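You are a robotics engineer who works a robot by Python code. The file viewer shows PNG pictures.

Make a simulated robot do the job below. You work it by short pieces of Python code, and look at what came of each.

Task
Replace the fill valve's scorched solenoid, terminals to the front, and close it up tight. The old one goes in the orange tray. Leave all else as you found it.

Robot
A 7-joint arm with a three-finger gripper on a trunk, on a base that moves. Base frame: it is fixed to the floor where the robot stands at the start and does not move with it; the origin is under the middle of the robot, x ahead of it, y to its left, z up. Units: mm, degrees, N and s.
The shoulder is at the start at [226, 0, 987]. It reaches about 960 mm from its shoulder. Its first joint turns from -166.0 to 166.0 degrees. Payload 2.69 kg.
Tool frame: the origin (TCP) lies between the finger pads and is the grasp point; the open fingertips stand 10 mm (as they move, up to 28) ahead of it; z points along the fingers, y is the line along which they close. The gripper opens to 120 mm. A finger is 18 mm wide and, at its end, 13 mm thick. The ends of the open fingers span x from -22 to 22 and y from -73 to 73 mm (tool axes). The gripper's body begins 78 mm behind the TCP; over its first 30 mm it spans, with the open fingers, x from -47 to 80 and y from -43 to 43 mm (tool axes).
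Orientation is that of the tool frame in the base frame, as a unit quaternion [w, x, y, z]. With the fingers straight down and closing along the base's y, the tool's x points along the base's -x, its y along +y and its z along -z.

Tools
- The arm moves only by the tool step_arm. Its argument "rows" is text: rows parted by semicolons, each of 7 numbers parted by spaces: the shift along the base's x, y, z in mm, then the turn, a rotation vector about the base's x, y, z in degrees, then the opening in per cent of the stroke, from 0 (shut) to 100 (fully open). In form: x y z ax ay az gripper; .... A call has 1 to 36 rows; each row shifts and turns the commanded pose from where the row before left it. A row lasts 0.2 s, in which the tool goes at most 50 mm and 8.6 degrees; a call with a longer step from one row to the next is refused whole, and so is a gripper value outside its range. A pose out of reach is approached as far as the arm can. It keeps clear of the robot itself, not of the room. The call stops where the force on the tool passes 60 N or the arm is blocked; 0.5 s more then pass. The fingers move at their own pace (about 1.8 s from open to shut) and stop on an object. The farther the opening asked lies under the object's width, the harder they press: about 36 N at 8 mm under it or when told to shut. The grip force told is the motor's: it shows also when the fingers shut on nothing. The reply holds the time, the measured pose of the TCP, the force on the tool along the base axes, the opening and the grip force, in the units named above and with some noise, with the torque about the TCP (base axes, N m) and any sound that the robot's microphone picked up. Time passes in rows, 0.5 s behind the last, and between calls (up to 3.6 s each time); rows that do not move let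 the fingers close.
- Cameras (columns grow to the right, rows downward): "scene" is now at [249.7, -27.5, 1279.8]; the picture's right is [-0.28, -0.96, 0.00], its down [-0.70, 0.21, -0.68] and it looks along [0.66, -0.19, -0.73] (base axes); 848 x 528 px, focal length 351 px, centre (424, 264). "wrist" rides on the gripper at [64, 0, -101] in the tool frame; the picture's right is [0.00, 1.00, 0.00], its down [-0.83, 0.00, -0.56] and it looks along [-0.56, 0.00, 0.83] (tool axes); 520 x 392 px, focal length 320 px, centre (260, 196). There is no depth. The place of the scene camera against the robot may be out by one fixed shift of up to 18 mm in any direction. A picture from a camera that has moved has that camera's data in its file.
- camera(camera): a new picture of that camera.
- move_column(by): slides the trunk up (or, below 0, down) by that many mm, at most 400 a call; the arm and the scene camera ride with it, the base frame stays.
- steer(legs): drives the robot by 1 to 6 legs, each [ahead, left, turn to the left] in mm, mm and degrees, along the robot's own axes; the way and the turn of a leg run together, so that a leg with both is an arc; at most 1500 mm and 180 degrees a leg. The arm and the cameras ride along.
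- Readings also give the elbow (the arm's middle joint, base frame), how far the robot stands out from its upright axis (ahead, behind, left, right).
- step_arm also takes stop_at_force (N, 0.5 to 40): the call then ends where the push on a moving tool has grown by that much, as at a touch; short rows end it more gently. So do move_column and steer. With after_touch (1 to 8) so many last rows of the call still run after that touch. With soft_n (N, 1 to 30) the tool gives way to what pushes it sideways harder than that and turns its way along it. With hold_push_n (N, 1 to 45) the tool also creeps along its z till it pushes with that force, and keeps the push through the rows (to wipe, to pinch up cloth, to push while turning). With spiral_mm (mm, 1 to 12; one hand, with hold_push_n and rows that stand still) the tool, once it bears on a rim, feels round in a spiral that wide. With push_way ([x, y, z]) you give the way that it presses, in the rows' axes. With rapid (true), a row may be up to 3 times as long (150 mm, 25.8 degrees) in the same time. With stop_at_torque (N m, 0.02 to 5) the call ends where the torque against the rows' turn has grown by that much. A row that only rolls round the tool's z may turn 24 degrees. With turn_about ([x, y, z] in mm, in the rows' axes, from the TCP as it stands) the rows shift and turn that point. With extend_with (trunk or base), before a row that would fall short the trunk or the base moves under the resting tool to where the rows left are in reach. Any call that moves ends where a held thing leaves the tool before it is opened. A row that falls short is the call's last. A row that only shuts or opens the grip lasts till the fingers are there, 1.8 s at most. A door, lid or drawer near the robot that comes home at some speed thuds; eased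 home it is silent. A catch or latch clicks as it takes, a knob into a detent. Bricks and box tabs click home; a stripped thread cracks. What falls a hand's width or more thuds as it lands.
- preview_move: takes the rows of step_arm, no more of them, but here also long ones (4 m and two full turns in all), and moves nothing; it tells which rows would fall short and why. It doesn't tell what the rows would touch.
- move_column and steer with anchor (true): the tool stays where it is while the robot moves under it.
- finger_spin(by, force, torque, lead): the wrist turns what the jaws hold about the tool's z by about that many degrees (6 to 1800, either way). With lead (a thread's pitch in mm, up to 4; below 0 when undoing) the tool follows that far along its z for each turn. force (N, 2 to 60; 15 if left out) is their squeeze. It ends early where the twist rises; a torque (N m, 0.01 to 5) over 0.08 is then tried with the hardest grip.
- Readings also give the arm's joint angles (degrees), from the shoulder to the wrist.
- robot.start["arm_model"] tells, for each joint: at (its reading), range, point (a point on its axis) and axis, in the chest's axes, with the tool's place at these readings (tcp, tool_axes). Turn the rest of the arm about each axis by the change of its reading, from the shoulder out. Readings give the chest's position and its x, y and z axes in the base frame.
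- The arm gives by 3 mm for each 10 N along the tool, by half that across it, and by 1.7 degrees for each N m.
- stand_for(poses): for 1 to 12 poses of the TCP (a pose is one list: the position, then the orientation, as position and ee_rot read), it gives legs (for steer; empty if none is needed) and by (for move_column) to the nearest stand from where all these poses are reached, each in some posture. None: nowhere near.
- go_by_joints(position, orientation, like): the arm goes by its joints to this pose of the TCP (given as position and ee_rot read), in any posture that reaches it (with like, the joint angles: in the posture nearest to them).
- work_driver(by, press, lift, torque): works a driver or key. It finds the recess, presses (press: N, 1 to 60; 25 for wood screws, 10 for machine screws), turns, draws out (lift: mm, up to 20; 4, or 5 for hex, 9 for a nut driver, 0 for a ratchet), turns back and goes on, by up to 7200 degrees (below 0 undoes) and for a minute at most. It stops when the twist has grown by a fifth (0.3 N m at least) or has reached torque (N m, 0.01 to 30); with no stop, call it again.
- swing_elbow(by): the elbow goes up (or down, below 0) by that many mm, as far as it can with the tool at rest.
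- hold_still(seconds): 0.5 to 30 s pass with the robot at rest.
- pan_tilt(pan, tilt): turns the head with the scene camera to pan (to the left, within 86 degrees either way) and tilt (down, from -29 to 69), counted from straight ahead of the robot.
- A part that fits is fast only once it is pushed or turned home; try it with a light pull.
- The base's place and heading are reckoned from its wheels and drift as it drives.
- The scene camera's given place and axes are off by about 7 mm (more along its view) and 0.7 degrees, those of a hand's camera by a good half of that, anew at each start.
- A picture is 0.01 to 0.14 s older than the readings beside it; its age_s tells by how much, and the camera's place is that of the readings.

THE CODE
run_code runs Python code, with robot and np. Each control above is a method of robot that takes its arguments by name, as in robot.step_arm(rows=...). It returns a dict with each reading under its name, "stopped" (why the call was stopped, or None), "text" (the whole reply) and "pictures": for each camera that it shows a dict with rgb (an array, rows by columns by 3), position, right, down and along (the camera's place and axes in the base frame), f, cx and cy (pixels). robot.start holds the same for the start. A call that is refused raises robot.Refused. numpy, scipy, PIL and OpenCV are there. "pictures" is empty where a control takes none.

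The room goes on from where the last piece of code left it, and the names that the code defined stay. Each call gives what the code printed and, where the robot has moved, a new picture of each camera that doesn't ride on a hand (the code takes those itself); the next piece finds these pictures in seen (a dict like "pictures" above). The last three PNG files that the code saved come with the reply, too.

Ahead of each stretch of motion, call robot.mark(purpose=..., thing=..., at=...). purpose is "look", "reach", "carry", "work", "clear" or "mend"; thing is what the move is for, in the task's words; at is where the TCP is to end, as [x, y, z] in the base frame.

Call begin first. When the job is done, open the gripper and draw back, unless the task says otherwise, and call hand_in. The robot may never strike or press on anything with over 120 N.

Request:
begin()

```text
The code runs in /workdir/runs/start0.
time_s: 0.0
position: [382.9, -274.4, 1036.6]
ee_rot: [-0.001, 0.0, 1.0, 0.0]
wrist_force: [0.0, 0.3, 0.0]
ft_torque: [0.02, 0.0, 0.04]
width: 119.9
grasp_force: 0.1
joint angles: [-4.8, 108.1, 51.3, 119.2, 52.9, 111.5, 51.9]
elbow: [562.3, -0.3, 1121.6]
trunk travel left (down, up): [-564.0, 49.0]
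robot x, y, heading: [-0.0, 1.7, 0.2]
stands out: [638.0, 306.0, 306.0, 356.0]
chest position: [125.1, 0.7, 986.8]
chest axes: [[1.0, 0.0, 0.0], [0.0, 1.0, 0.0], [0.0, 0.0, 1.0]]
head pan, tilt: [-16.4, 46.8]
at 0 s; pictures: scene
```

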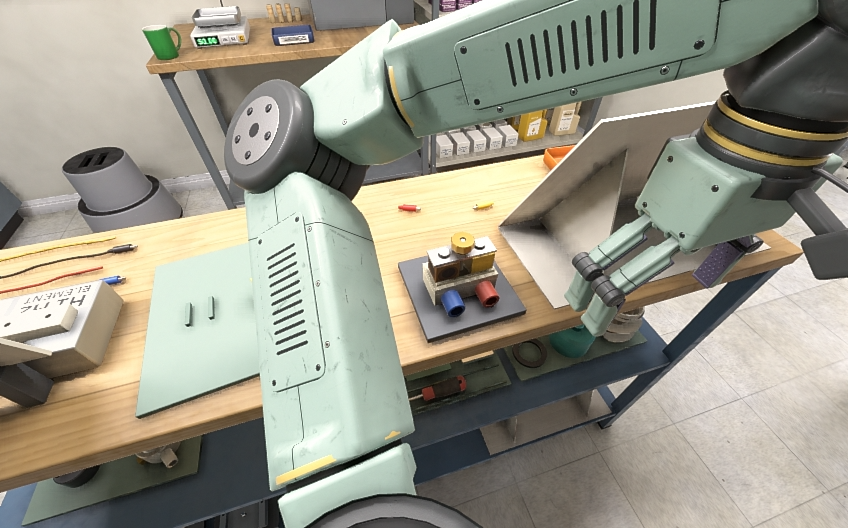

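```python
from PIL import Image
import json
print(robot.start.keys())
print(robot.start['arm_model'])
s=robot.camera(camera='scene')
p=s['pictures']['scene']
print({k:v for k,v in p.items() if k!='rgb'})
im=Image.fromarray(p['rgb'])
im.crop((380,180,560,360)).resize((1080,1080),Image.LANCZOS).save('a.png')
w=robot.camera(camera='wrist')
q=w['pictures']['wrist']
print({k:v for k,v in q.items() if k!='rgb'})
Image.fromarray(q['rgb']).resize((1040,784),Image.LANCZOS).save('w.png')
im.resize((1696,1056),Image.LANCZOS).save('b.png')
```

```text
dict_keys(['stopped', 'text', 'time_s', 'position', 'ee_rot', 'wrist_force', 'ft_torque', 'width', 'grasp_force', 'joint angles', 'elbow', 'trunk travel left (down, up)', 'robot x, y, heading', 'stands out', 'chest position', 'chest axes', 'head pan, tilt', 'pictures', 'arm_model'])
{'at': [-4.79, 108.09, 51.31, 119.21, 52.91, 111.53, 51.87], 'range': [[-164.0, 164.0], [-66.0, 124.0], [-147.0, 147.0], [2.0, 147.0], [-164.0, 164.0], [-115.0, 115.0], [-172.0, 172.0]], 'point': [[100.0, 0.0, 100.0], [100.0, 0.0, 0.0], [202.3, 8.6, 33.5], [436.5, 0.5, 132.8], [397.3, -95.0, 194.8], [256.7, -274.1, 284.7], [256.7, -274.1, 214.7]], 'axis': [[0.0, 0.0, -1.0], [0.0835, -0.9965, 0.0], [0.9472, 0.0793, 0.3106], [0.2937, -0.6027, -0.7419], [-0.5743, -0.7318, 0.3671], [0.7867, -0.6173, 0.0002], [0.0, -0.0002, -1.0]], 'slides': [False, False, False, False, False, False, False], 'tcp': [256.7, -274.2, 49.3], 'tool_axes': [[-1.0, -0.0001, 0.0], [-0.0001, 1.0, -0.0002], [0.0, -0.0002, -1.0]]}
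{'position': array([ 249.7,  -27.5, 1279.8]), 'right': array([-0.2817, -0.9595,  0.    ]), 'down': array([-0.6999,  0.2055, -0.684 ]), 'along': array([ 0.6563, -0.1927, -0.7294]), 'f': 350.9, 'cx': 424.0, 'cy': 264.0, 'age_s': 0.021}
{'position': array([ 317.6, -275.9, 1138.3]), 'right': array([-4.e-03,  1.e+00, -2.e-04]), 'down': array([0.8309, 0.0035, 0.5563]), 'along': array([ 0.5563,  0.002 , -0.8309]), 'f': 320.4, 'cx': 260.0, 'cy': 196.0, 'age_s': 0.032}
at 0 s; pictures: a.png, w.png, b.png
```

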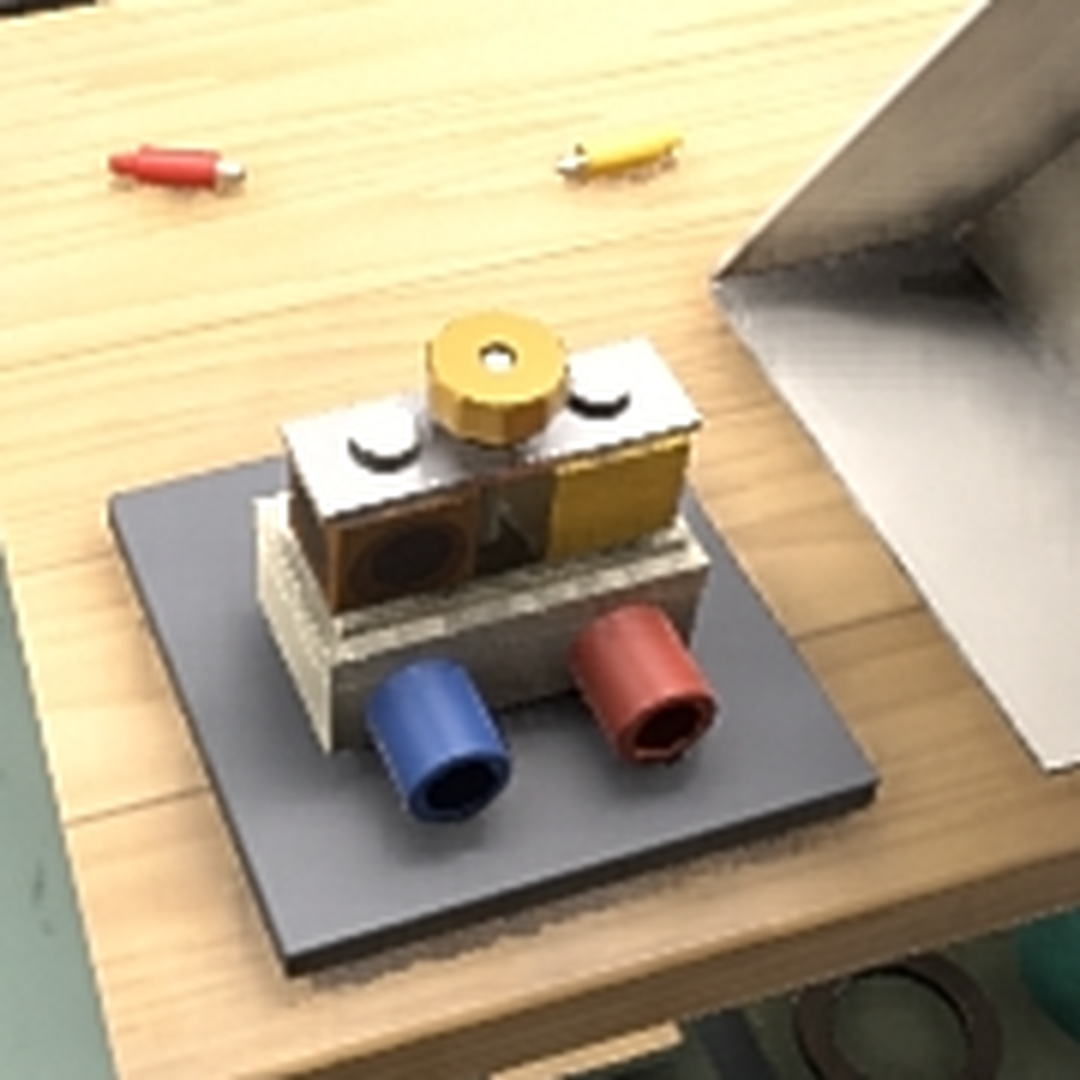

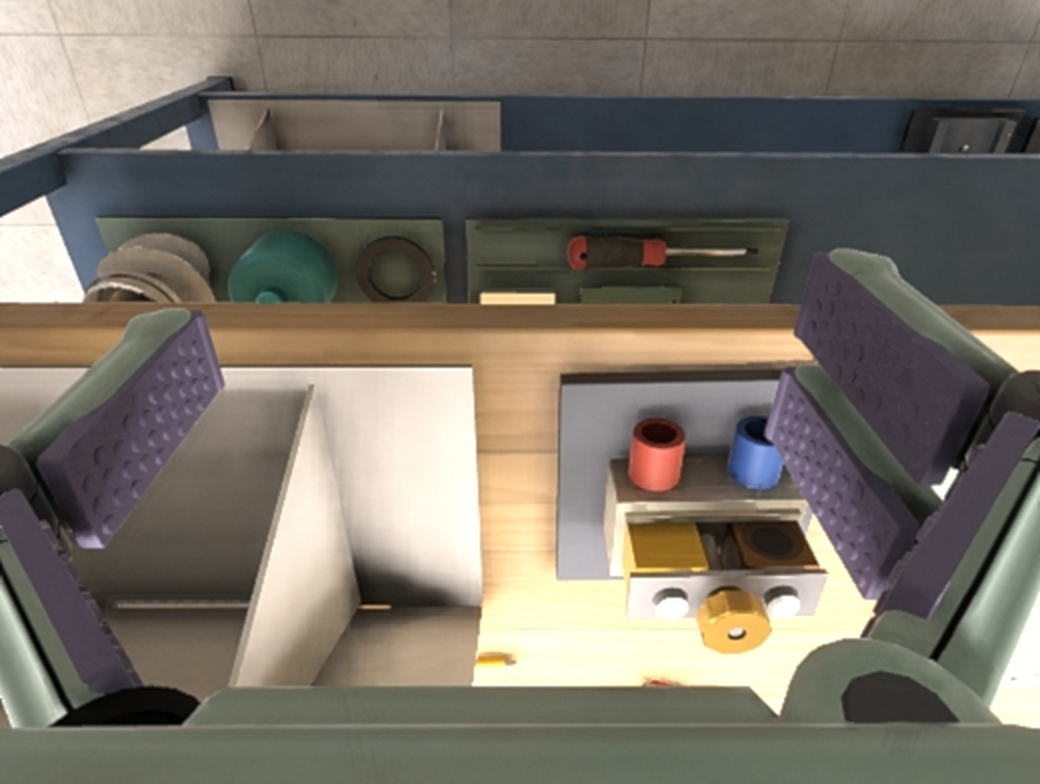

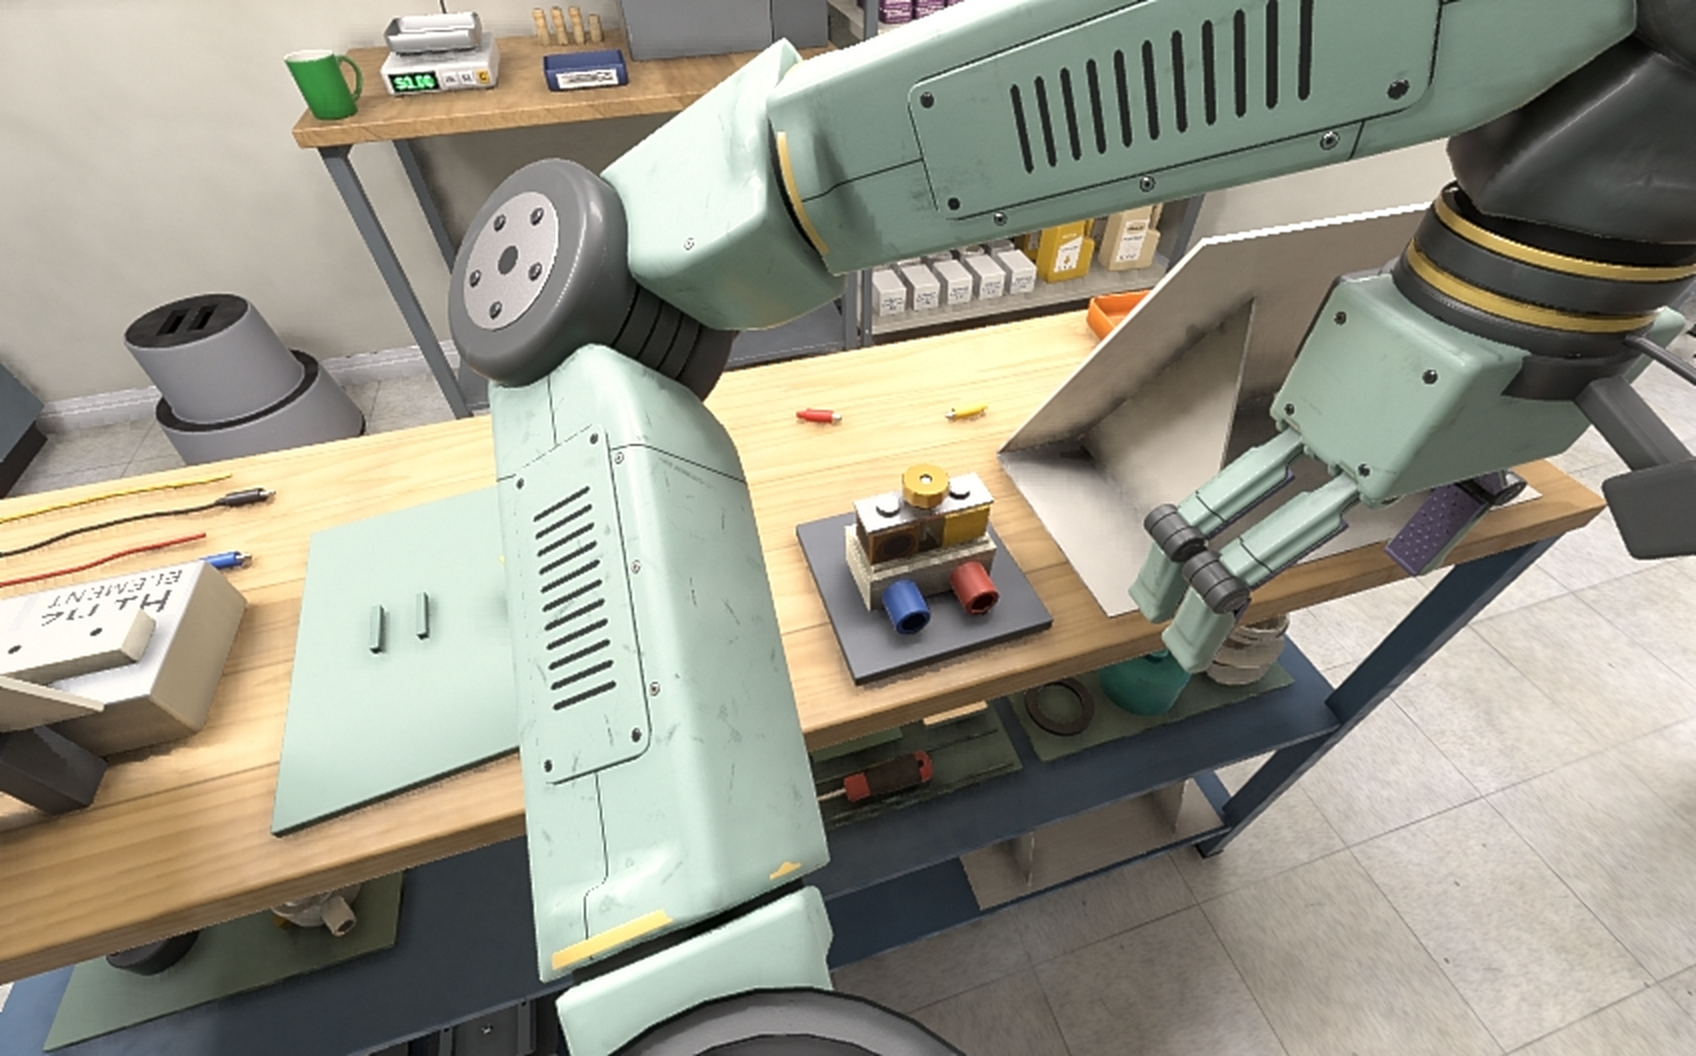

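```python
from scipy.spatial.transform import Rotation as R
import cv2
def ray(p,u,v):
    d=np.array(p['along'])+np.array(p['right'])*(u-p['cx'])/p['f']+np.array(p['down'])*(v-p['cy'])/p['f']
    return np.array(p['position'],float),d/np.linalg.norm(d)
def tri(*obs):
    A=np.zeros((3,3));b=np.zeros(3)
    rs=[ray(*o) for o in obs]
    for o,d in rs:
        M=np.eye(3)-np.outer(d,d);A+=M;b+=M@o
    x=np.linalg.solve(A,b)
    return x.round(1),[round(float(np.linalg.norm(np.cross(x-o,d))),1) for o,d in rs]
def onz(p,u,v,z):
    o,d=ray(p,u,v);return (o+d*(z-o[2])/d[2]).round(1)
def proj(p,X):
    d=np.array(X,float)-p['position'];z=d@p['along']
    return np.array([p['cx']+p['f']*(d@p['right'])/z,p['cy']+p['f']*(d@p['down'])/z])
def crop(p,box,k,name):
    Image.fromarray(p['rgb']).crop(box).resize((int((box[2]-box[0])*k),int((box[3]-box[1])*k)),Image.BICUBIC).save(name)
S0=p;W0=q
c=lambda x,y:(380+x/6,180+y/6)
print('nut top',tri((S0,*c(497,357)),(W0,368.5,316)))
print('post R',tri((S0,*c(598,385)),(W0,336,302.5)))
print('post L',tri((S0,*c(384,438)),(W0,392.5,301.5)))
print('base FR top',tri((S0,*c(877,780)),(W0,281,191.5)))
print('sheet corner',tri((S0,*c(1045,768)),(W0,236,183.5)))
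print('plate FR',tri((S0,*c(702,420)),(W0,315,287)))
print('red',tri((S0,*c(668,727)),(W0,329,217)))
crop(W0,(260,170,440,350),6,'w.png')
```

```text
nut top (array([ 569.7, -176.2,  956.7]), [0.4, 0.4])
post R (array([ 569.8, -202.7,  941.4]), [0.8, 0.8])
post L (array([ 567.8, -149.4,  941.3]), [1.1, 1.1])
base FR top (array([ 495.3, -253.8,  863.7]), [0.4, 0.4])
sheet corner (array([ 491.8, -300.2,  854.8]), [0.1, 0.1])
plate FR (array([ 555.7, -223.4,  936.1]), [0.2, 0.2])
red (array([ 514.6, -205.1,  879.7]), [1.2, 1.2])
at 0 s; pictures: w.png
```

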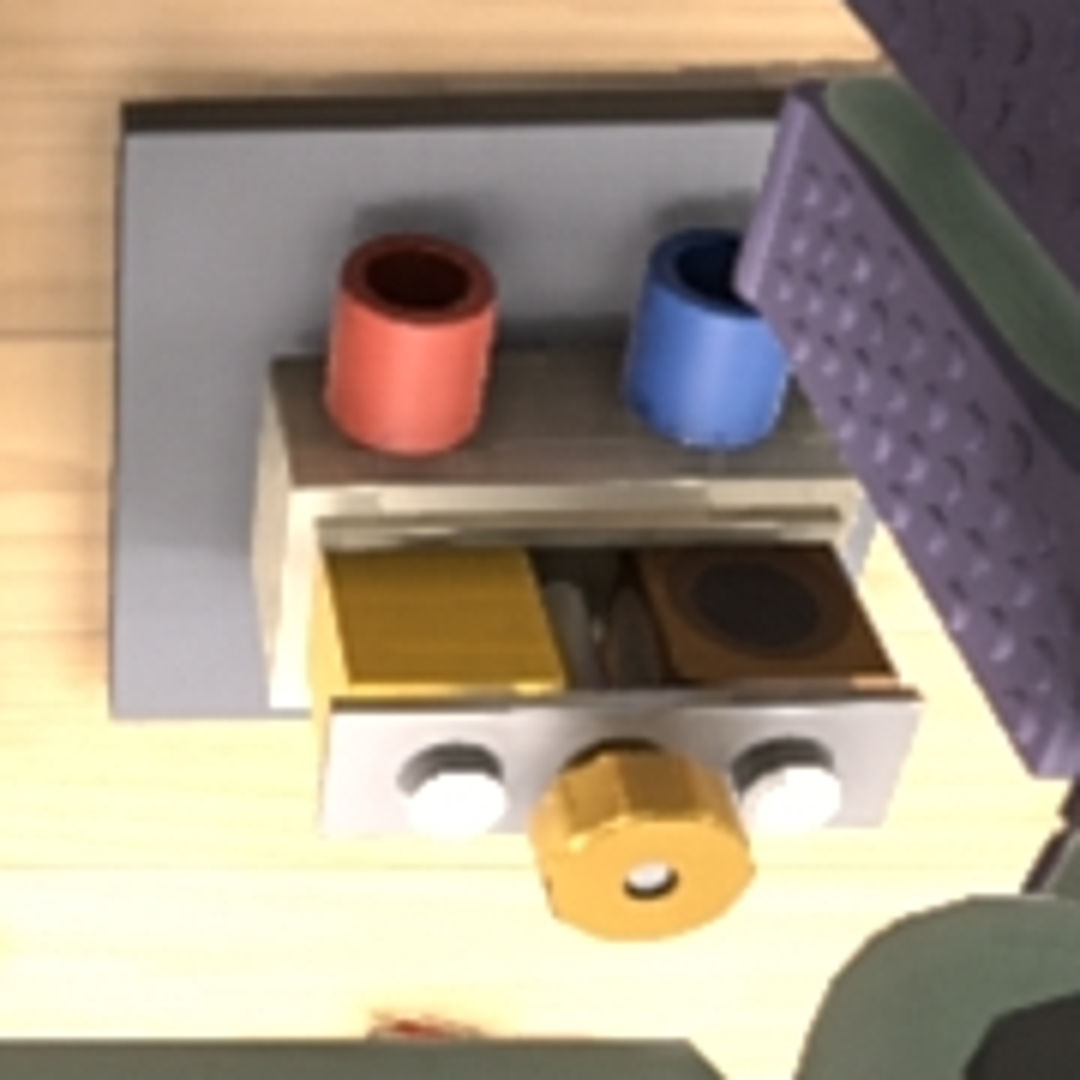

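```python
zb=853
print('sheet back corner',onz(S0,500,226.5,855), onz(W0,240,303,855))
o,d=ray(S0,602.5,120.5)
for y in(-300,):print('sheet top',o+d*(y-o[1])/d[1])
print('tray',onz(S0,549,169,zb),onz(S0,545,150,zb+25),onz(S0,544,158,zb+25))
print('mat',onz(S0,137,416,zb),onz(S0,156,267,zb),onz(S0,259,373,zb))
print('rails',[onz(S0,u,v,zb+6) for u,v in[(187,326),(189,304),(211,319),(211,297)]])
print('bench far',onz(S0,400,180,zb),'near',onz(S0,420,363,zb),onz(S0,800,252,zb))
print('plugs',onz(S0,410,208,zb),onz(S0,484,207,zb))
crop(S0,(480,90,720,270),4.5,'a.png')
crop(S0,(120,230,290,430),5,'b.png')
print(robot.preview_move(rows="187 98 -25 0 0 0 45")['text'])
```

```text
sheet back corner [ 683.4 -301.   855. ] [ 683.9 -301.9  855. ]
sheet top [ 534.4547941  -300.         1119.58427272]
tray [ 834.3 -490.3  853. ] [ 872.8 -495.2  878. ] [ 842.6 -475.5  878. ]
mat [492.5 255.9 853. ] [752.1 287.1 853. ] [508.6 118.6 853. ]
rails [array([607.5, 215.8, 859. ]), array([648.5, 219.2, 859. ]), array([610.6, 184.7, 859. ]), array([653.4, 189.4, 859. ])]
bench far [ 885.8 -160.5  853. ] near [463.5 -84.8 853. ] [ 478.4 -769.8  853. ]
plugs [ 785.9 -156.3  853. ] [ 748.  -296.8  853. ]
every row is in reach
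at 0 s; pictures: scene, a.png, b.png
```

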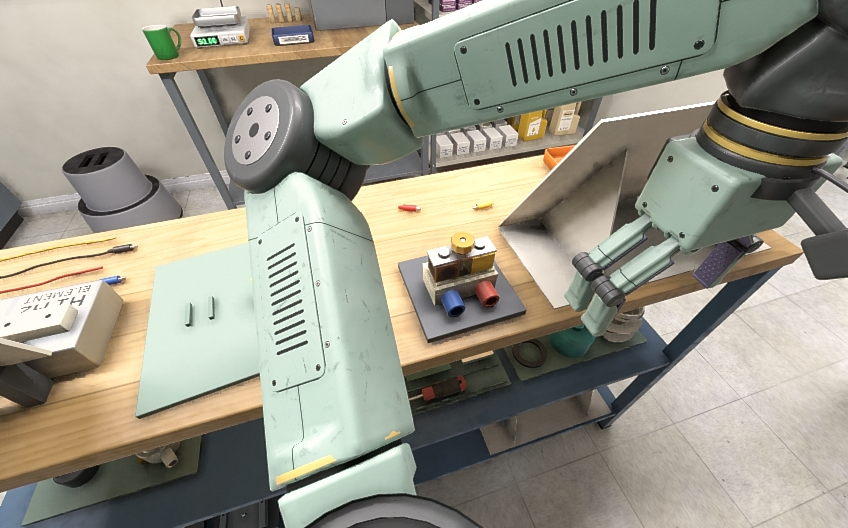

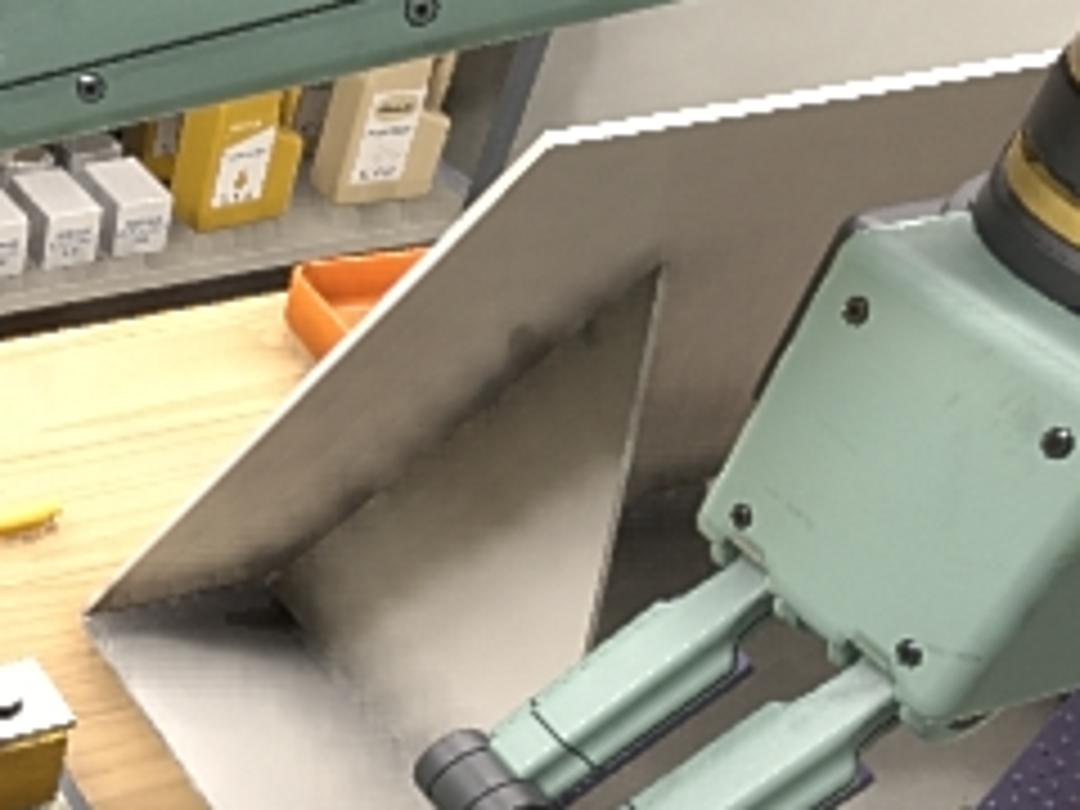

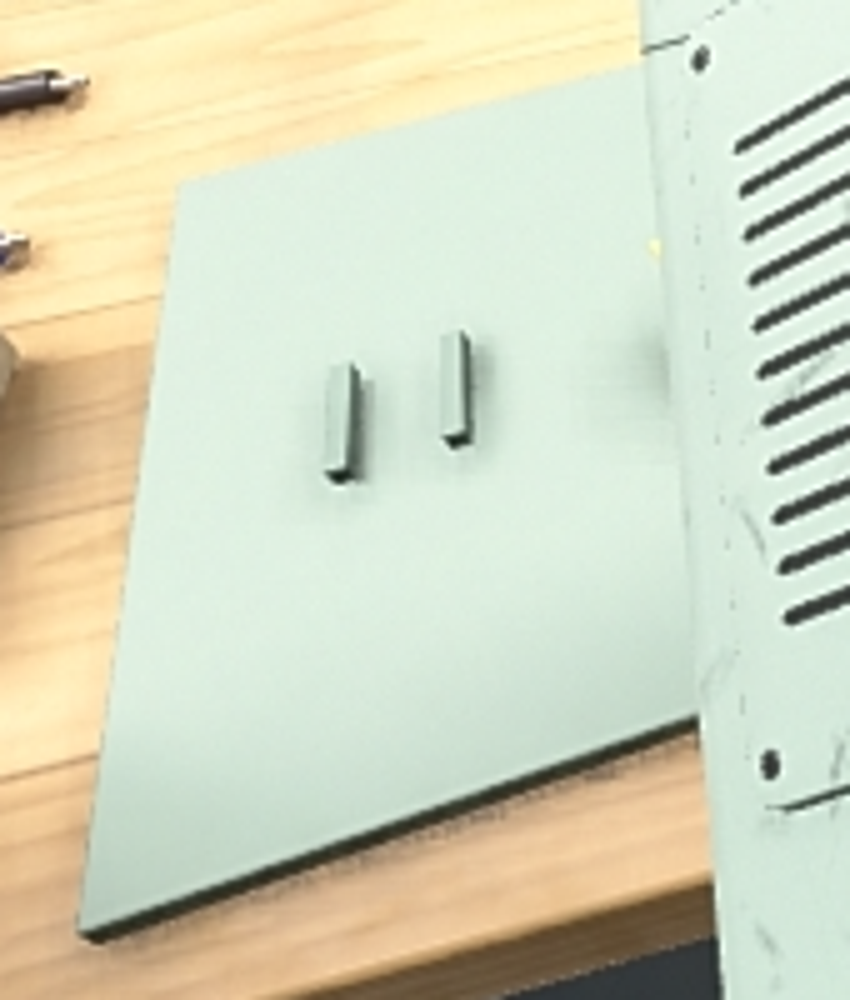

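```python
from scipy.spatial.transform import Slerp
from scipy.interpolate import CubicSpline, PchipInterpolator
last=robot.start
def Rq(q): return R.from_quat([q[1],q[2],q[3],q[0]])
def qR(r):
    x=r.as_quat();return [x[3],x[0],x[1],x[2]]
DOWN=Rq([0,0,1,0])
def yaw(a): return R.from_euler('z',a,degrees=True)*DOWN
def show(r):
    global last
    last=r
    e=(Rq(r['ee_rot'])*DOWN.inv()).as_rotvec(degrees=True).round(2)
    print('t',r['time_s'],'pos',r['position'],'rot',e,'F',r['wrist_force'],'T',r['ft_torque'],'w',r['width'],'gf',r['grasp_force'],'stop',r['stopped'])
    print('   joints',r['joint angles'],'elbow',r['elbow'],'chest',r['chest position'],'base',r['robot x, y, heading'])
    for k in r:
        if k not in robot.start: print('   ',k,r[k])
    return r
def fmt(rows): return '; '.join(' '.join('%.3f'%v for v in r) for r in rows)
def plan(wps,rot=None,g=None,g0=None,step=35,astep=7,rad=30,gwin=(0,1),rwin=(0,1),p0=None,r0=None):
    """flowing path through the way points, corners rounded, eased at both ends"""
    p0=np.array(last['position'] if p0 is None else p0,float); r0=Rq(last['ee_rot']) if r0 is None else r0
    P=[p0]+[np.array(w,float) for w in wps]
    pts=[P[0]]
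    for i in range(1,len(P)-1):
        a,b,c_=P[i-1],P[i],P[i+1]
        ra=min(rad,np.linalg.norm(a-b)/2);rb=min(rad,np.linalg.norm(c_-b)/2)
        A=b+(a-b)/np.linalg.norm(a-b)*ra;C=b+(c_-b)/np.linalg.norm(c_-b)*rb
        for t in np.linspace(0,1,12): pts.append((1-t)**2*A+2*t*(1-t)*b+t*t*C)
    pts.append(P[-1]);pts=np.array(pts)
    s=np.r_[0,np.cumsum(np.linalg.norm(np.diff(pts,axis=0),axis=1)+1e-9)]
    rot=r0 if rot is None else rot
    rv=(rot*r0.inv()).as_rotvec(degrees=True);ang=np.linalg.norm(rv)
    m=max(s[-1]/step,ang/(rwin[1]-rwin[0])/astep,1e-6)
    if m<=1: wts=np.array([1.])
    elif m<=2: wts=np.array([.6,1,.5])
    else: wts=np.r_[.35,.75,np.ones(max(1,int(np.ceil(m-2.1)))),.7,.3]
    u=np.r_[0,np.cumsum(wts)]/wts.sum()
    X=np.array([np.interp(u*s[-1],s,pts[:,k]) for k in range(3)]).T
    ur=np.clip((u-rwin[0])/(rwin[1]-rwin[0]),0,1)
    g0=g if g0 is None else g0
    ug=np.clip((u-gwin[0])/(gwin[1]-gwin[0]),0,1)
    return [list(X[i+1]-X[i])+list(rv*(ur[i+1]-ur[i]))+[g0+(g-g0)*ug[i+1]] for i in range(len(wts))]
def go(rows,**kw): return show(robot.step_arm(rows=fmt(rows),**kw))
def cam(n): return robot.camera(camera=n)['pictures'][n]
robot.mark(purpose='reach',thing='thumb nut of the fill valve',at=[569,-176,1015])
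go(plan([(450,-185,1036),(569,-176,1015)],rot=DOWN,g=42,rad=60))
W1=cam('wrist');S1=cam('scene')
crop(W1,(0,0,520,392),2.5,'w.png')
crop(S1,(340,100,580,360),4,'a.png')
```

```text
t 2.2 pos [569.2, -175.1, 1013.7] rot [-0.11  0.11 -0.11] F [0.3, -0.7, 0.2] T [0.03, 0.04, 0.0] w 50.6 gf 0.0 stop None
   joints [-34.2, 110.1, 61.7, 110.9, 59.8, 107.0, 93.6] elbow [519.4, 164.3, 1128.2] chest [126.2, 0.2, 989.2] base [-0.0, 1.7, 0.2]
    joints allow a turn about the tool's z of [80.0, -270.0]
at 2 s; pictures: scene, w.png, a.png
```

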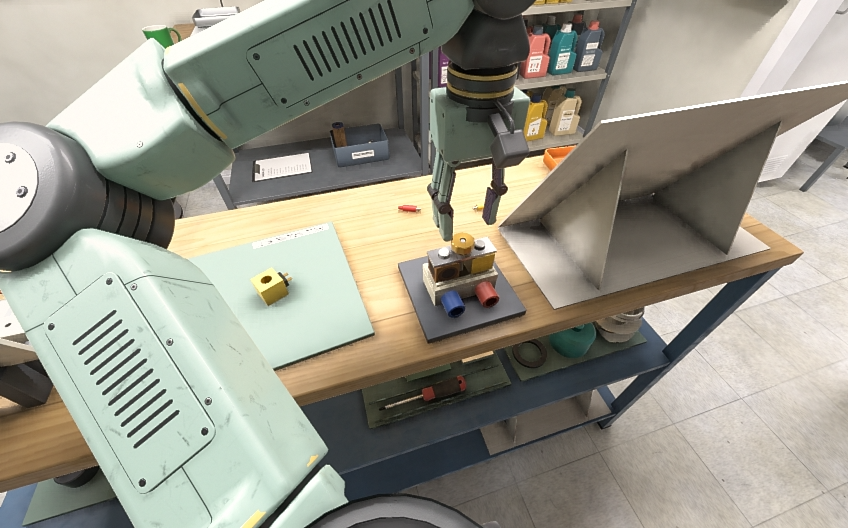

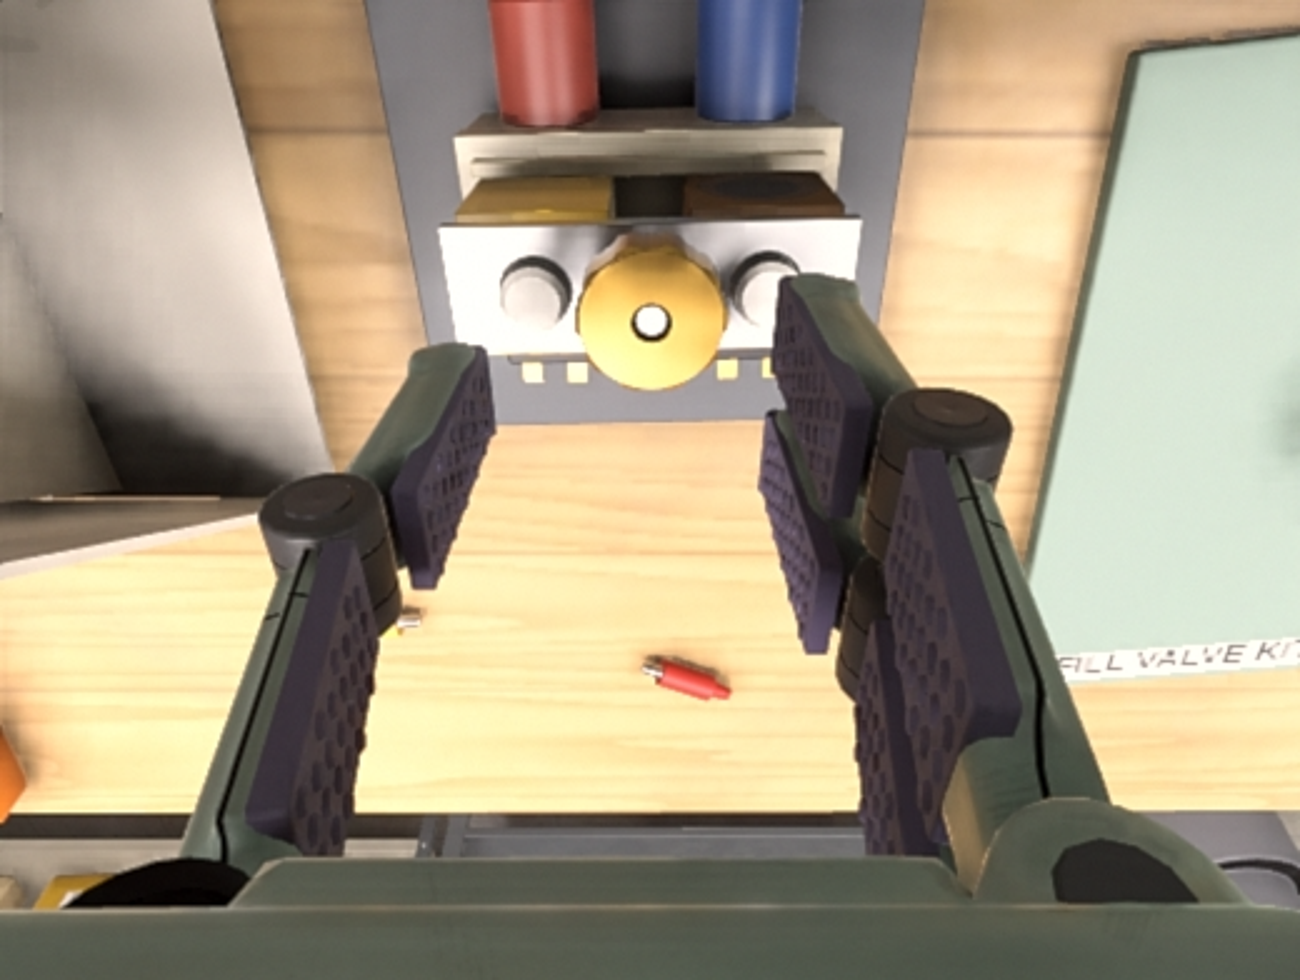

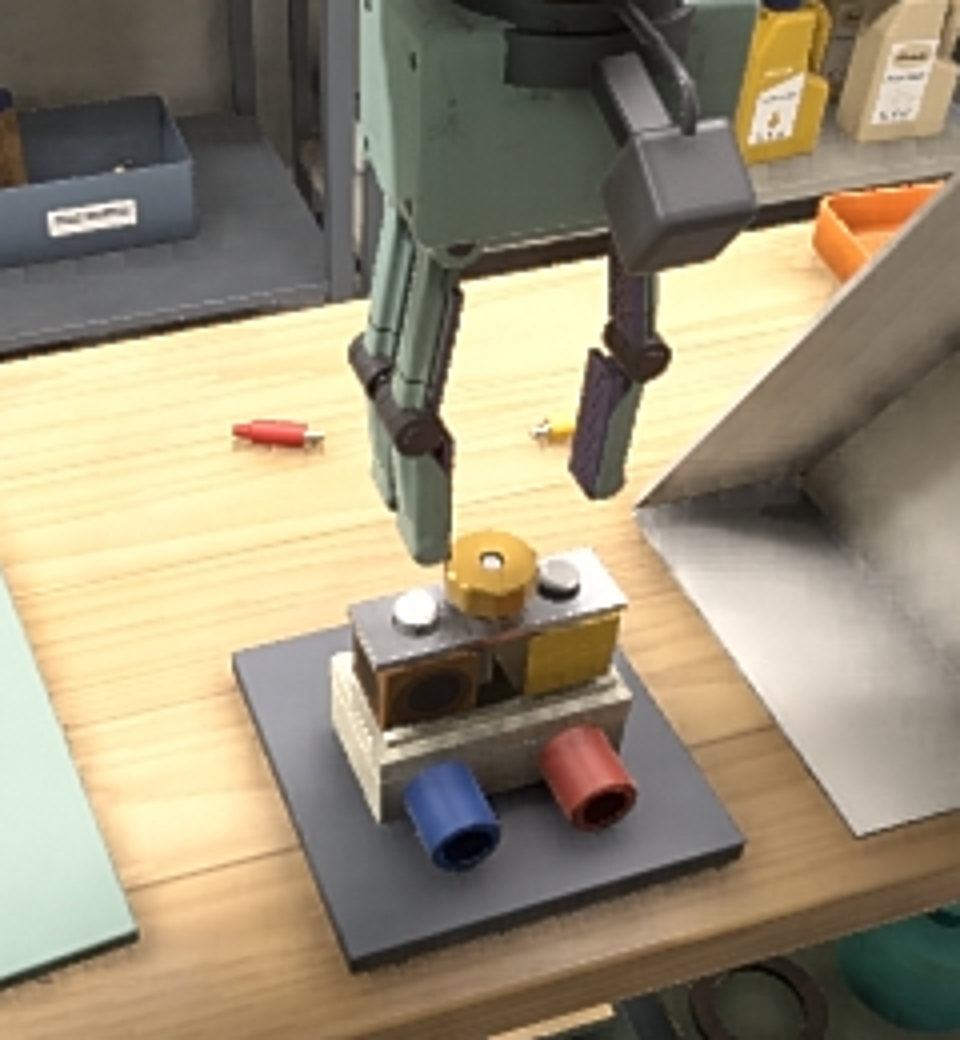

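```python
def camN(n,N=6):
    ps=[cam(n) for _ in range(N)]
    o=dict(ps[-1]);o['rgb']=np.mean([p['rgb'].astype(float) for p in ps],0).round().astype(np.uint8)
    for k in('position','right','down','along'): o[k]=np.mean([p[k] for p in ps],0)
    return o
from PIL import ImageDraw
def gcrop(p,box,k,name,grid=10,pts=None,lines=None,gamma=1):
    a=(255*(p['rgb']/255.)**gamma).astype(np.uint8)
    im=Image.fromarray(a).crop(box).resize((int((box[2]-box[0])*k),int((box[3]-box[1])*k)),Image.BICUBIC)
    d=ImageDraw.Draw(im)
    for x in range(-(-box[0]//grid)*grid,box[2],grid):
        d.line([((x-box[0])*k,0),((x-box[0])*k,8)],fill=(255,0,0));d.text(((x-box[0])*k+2,8),str(x),fill=(255,0,0))
    for y in range(-(-box[1]//grid)*grid,box[3],grid):
        d.line([(0,(y-box[1])*k),(8,(y-box[1])*k)],fill=(255,0,0));d.text((10,(y-box[1])*k-5),str(y),fill=(255,0,0))
    f=lambda X:tuple((proj(p,X)-box[:2])*k)
    for X in (pts if pts is not None else []):
        u,v=f(X);d.ellipse([u-2,v-2,u+2,v+2],fill=(255,0,255))
    for L in (lines or []):
        d.line([f(X) for X in L],fill=(0,255,255),width=1)
    im.save(name)
W1=camN('wrist');S1=camN('scene')
print({k:v for k,v in W1.items() if k!='rgb'})
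print({k:v for k,v in S1.items() if k!='rgb'})
gcrop(W1,(160,30,360,190),6,'w.png',gamma=1.5)
gcrop(S1,(235,250,305,320),14,'a.png')
gcrop(S1,(415,185,515,300),9,'b.png')
```

```text
{'position': array([ 504. , -176.2, 1115.4]), 'right': array([-2.3e-03,  1.0e+00, -5.0e-04]), 'down': array([0.8323, 0.0022, 0.5544]), 'along': array([ 0.5544,  0.0009, -0.8323]), 'f': 320.4, 'cx': 260.0, 'cy': 196.0, 'age_s': 0.041}
{'position': array([ 249.7,  -27.5, 1280.8]), 'right': array([-0.2817, -0.9595,  0.    ]), 'down': array([-0.6999,  0.2055, -0.684 ]), 'along': array([ 0.6563, -0.1927, -0.7295]), 'f': 350.9, 'cx': 424.0, 'cy': 264.0, 'age_s': 0.03}
at 2 s; pictures: w.png, a.png, b.png
```

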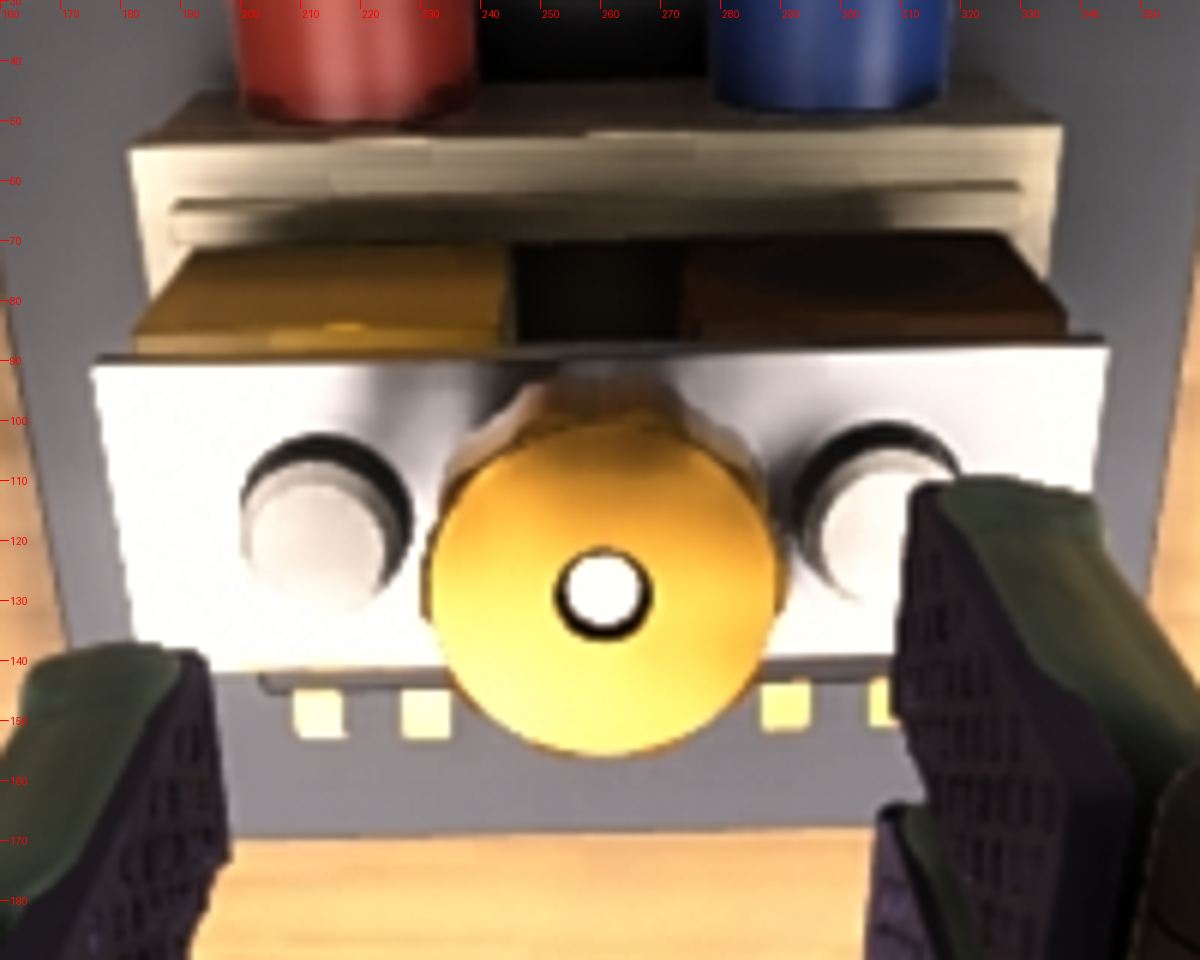

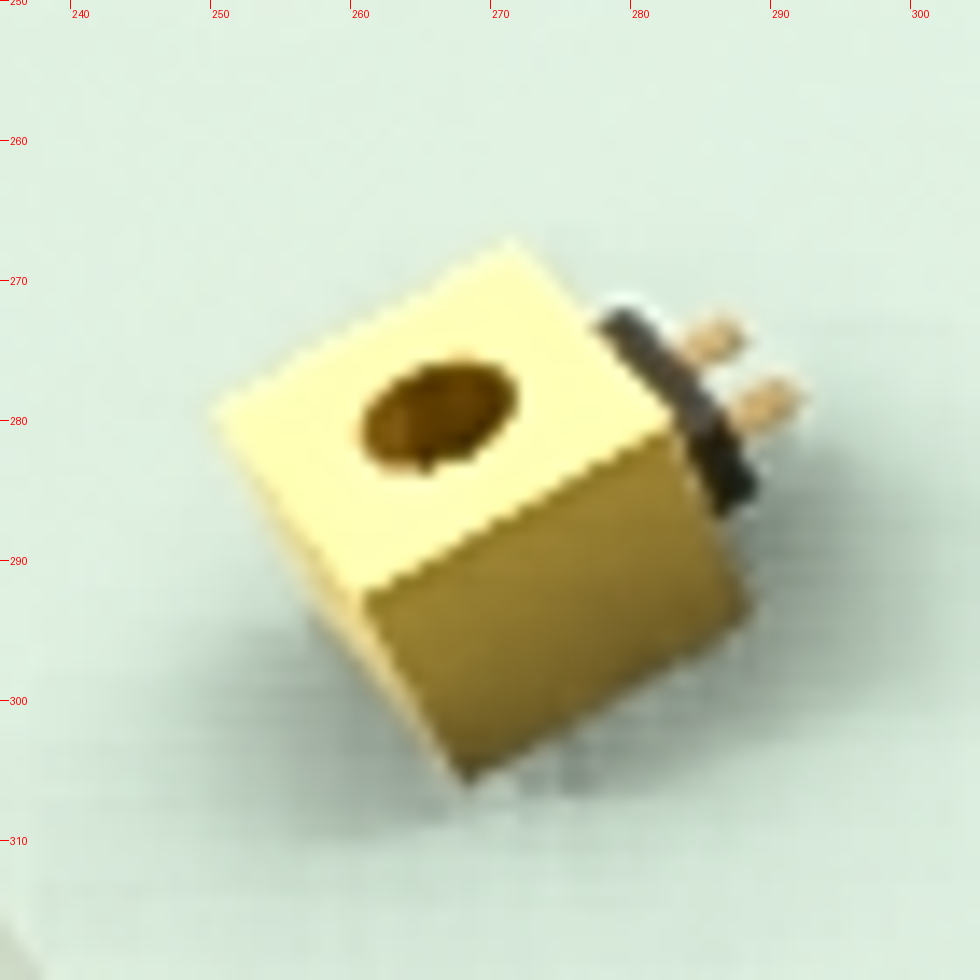

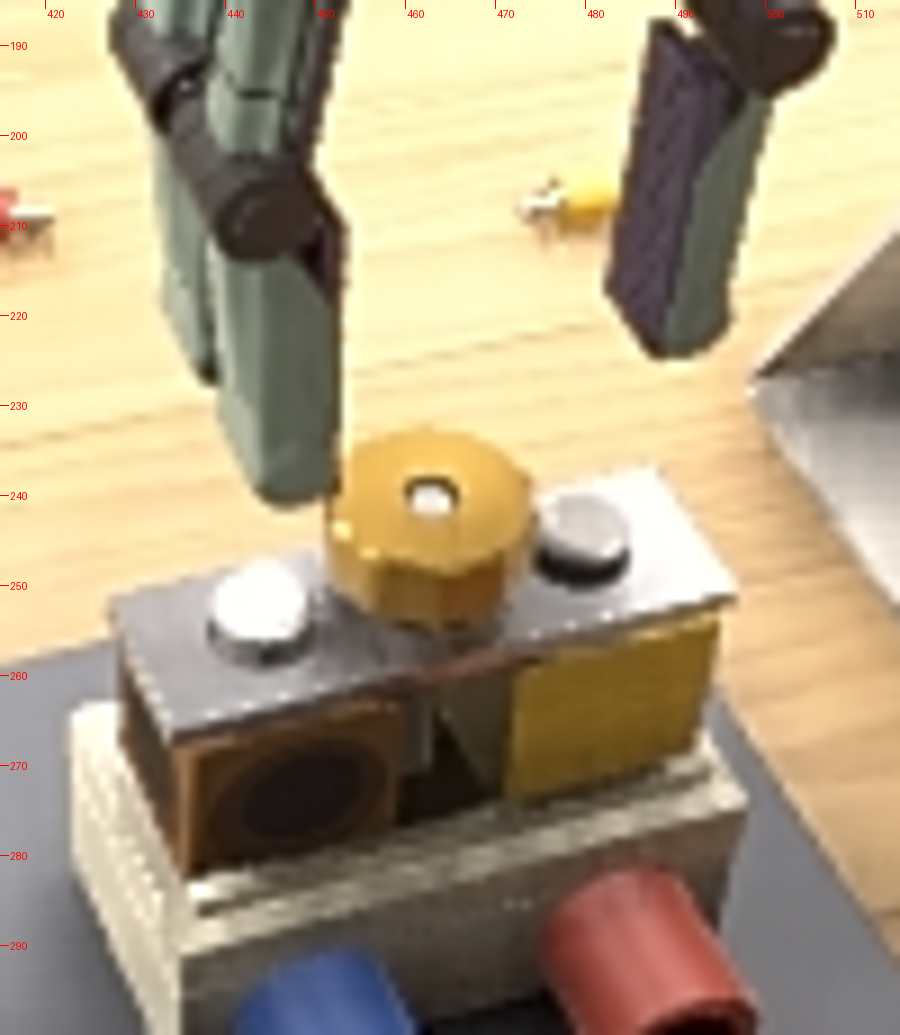

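```python
def tool2base(r,X): return np.array(r['position'])+Rq(r['ee_rot']).apply(X)
def padlines(r,tip,L=36):
    w=r['width']/2
    out=[]
    for y,x0,x1 in[(-w,-9,9),(w,4,22),(w,-22,-4)]:
        out.append([tool2base(r,X) for X in[(x0,y,tip-L),(x0,y,tip),(x1,y,tip),(x1,y,tip-L),(x0,y,tip-L)]])
    return out
R0=robot.start;R1=last
gcrop(W0,(0,110,520,310),3.5,'a.png',grid=20,lines=padlines(R0,10))
gcrop(W1,(130,90,390,280),5.5,'b.png',lines=padlines(R1,27))
print('nut',tri((W0,260+651/6,170+879/6),(W1,160+604/6,30+595/6)),tri((S1,415+432/9,185+494/9),(W1,160+604/6,30+595/6)))
print('plate nearR',tri((W0,260+329/6,170+712/6),(W1,160+92/6,30+367/6)))
print('plate nearL',tri((W0,260+921/6,170+702/6),(W1,160+1109/6,30+348/6)))
print('body nearR',tri((W0,260+292/6,170+488/6),(W1,160+130/6,30+150/6)))
```

```text
nut (array([ 567.4, -176.5,  958.8]), [0.9, 0.9]) (array([ 567.1, -175.6,  958.7]), [0.3, 0.3])
plate nearR (array([ 553.9, -223.2,  938.6]), [1.1, 1.1])
plate nearL (array([ 552. , -131.4,  938.3]), [1.3, 1.3])
body nearR (array([ 541.9, -225.5,  901.9]), [0.9, 0.9])
at 2 s; pictures: a.png, b.png
```

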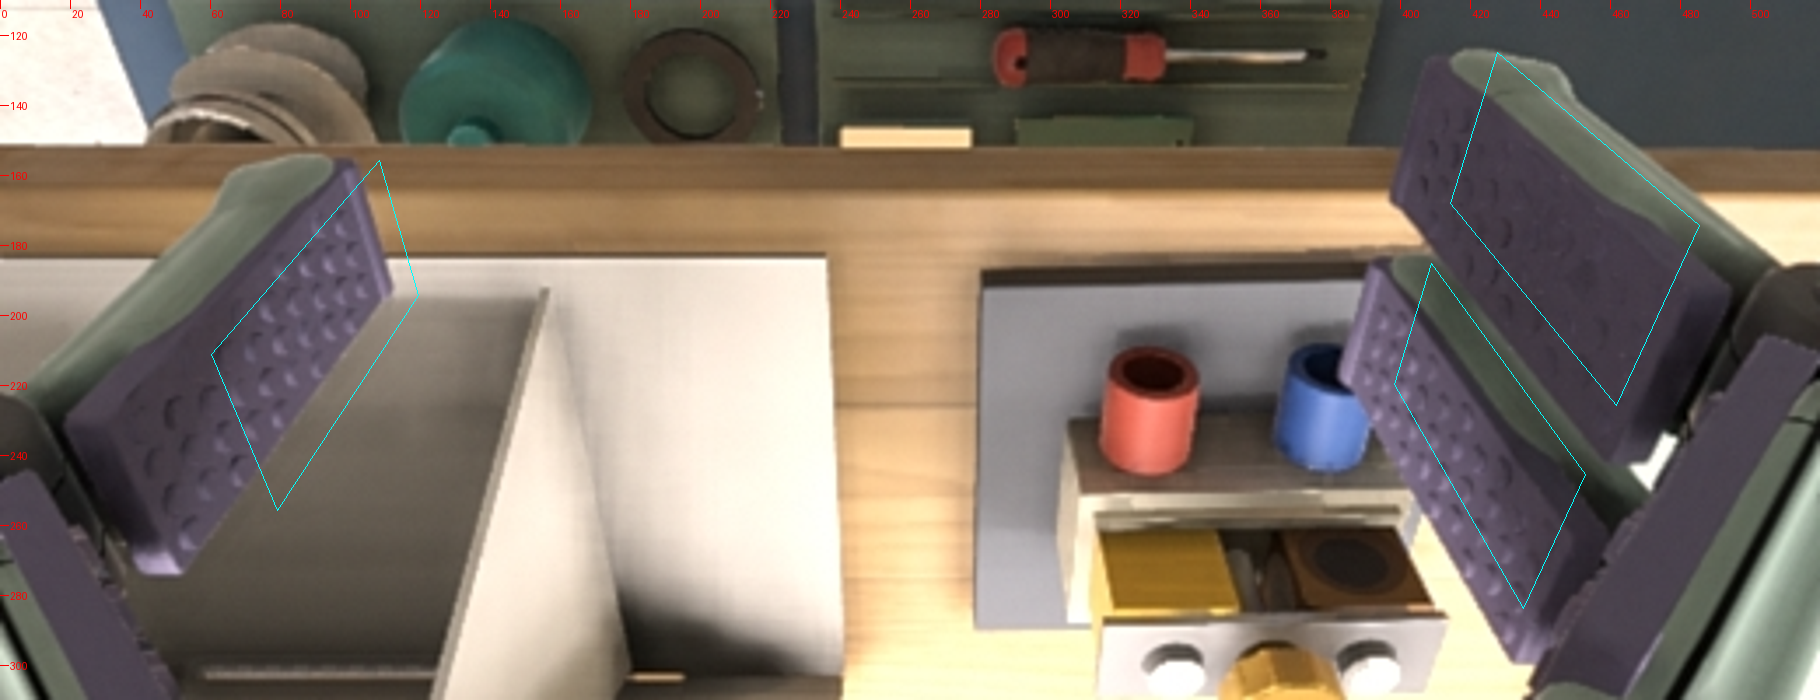

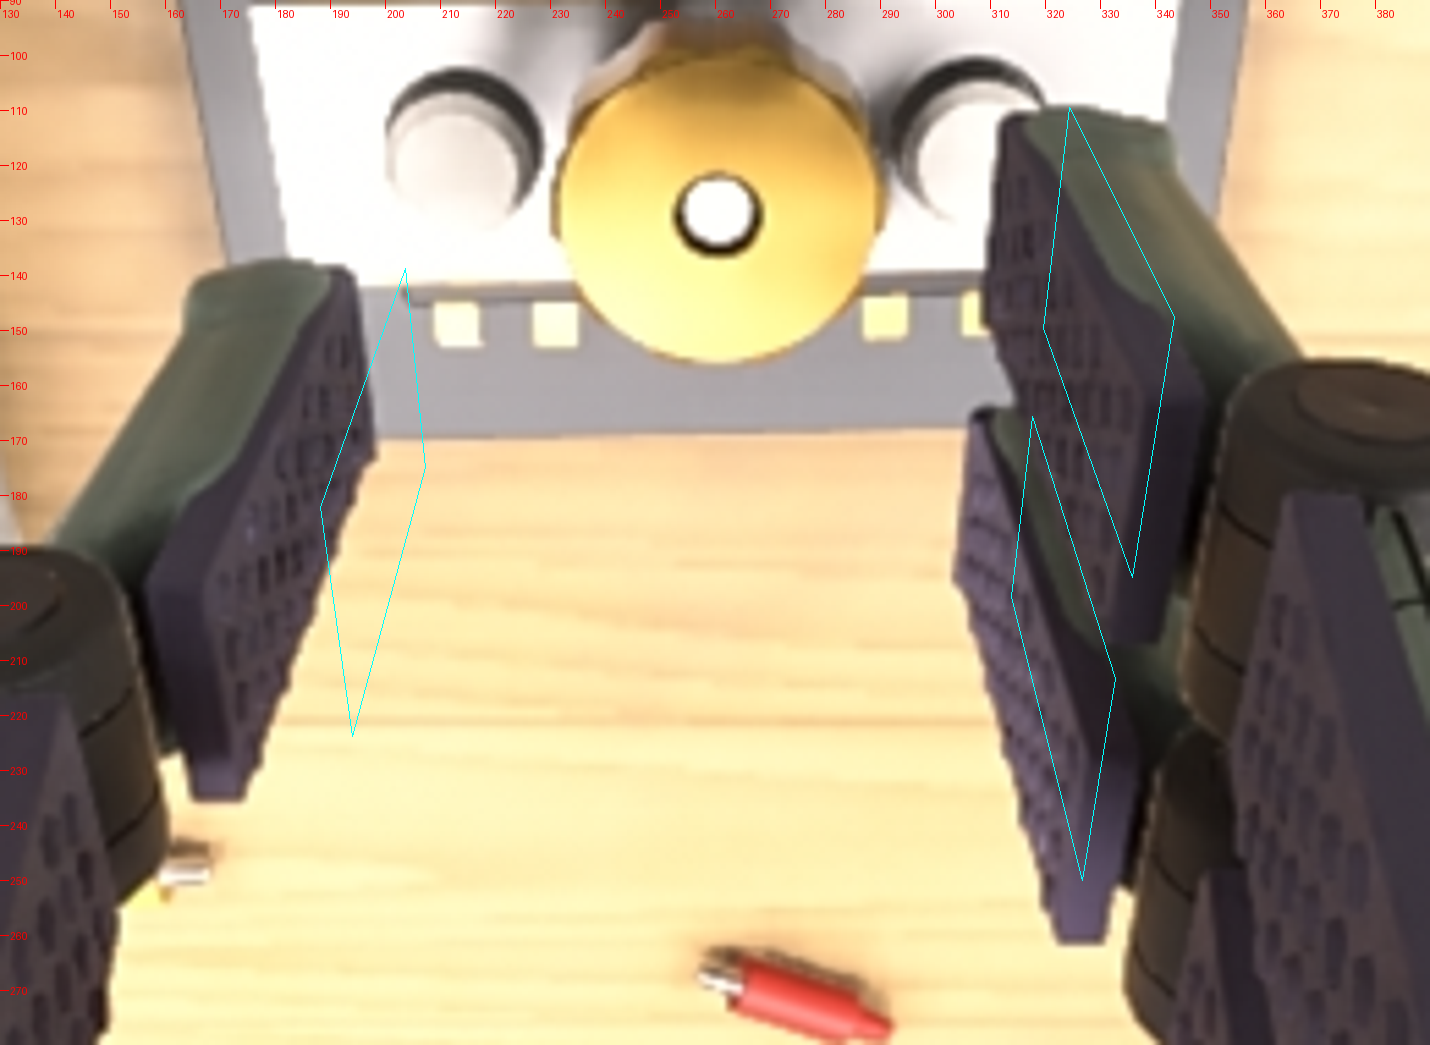

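```python
gcrop(S1,(415,170,515,250),12,'a.png',lines=padlines(R1,27,43))
gcrop(S0,(555,225,770,350),7,'b.png',lines=padlines(R0,10,43))
gcrop(S1,(385,190,570,350),7,'w.png')
```

```text
at 2 s; pictures: a.png, b.png, w.png
```

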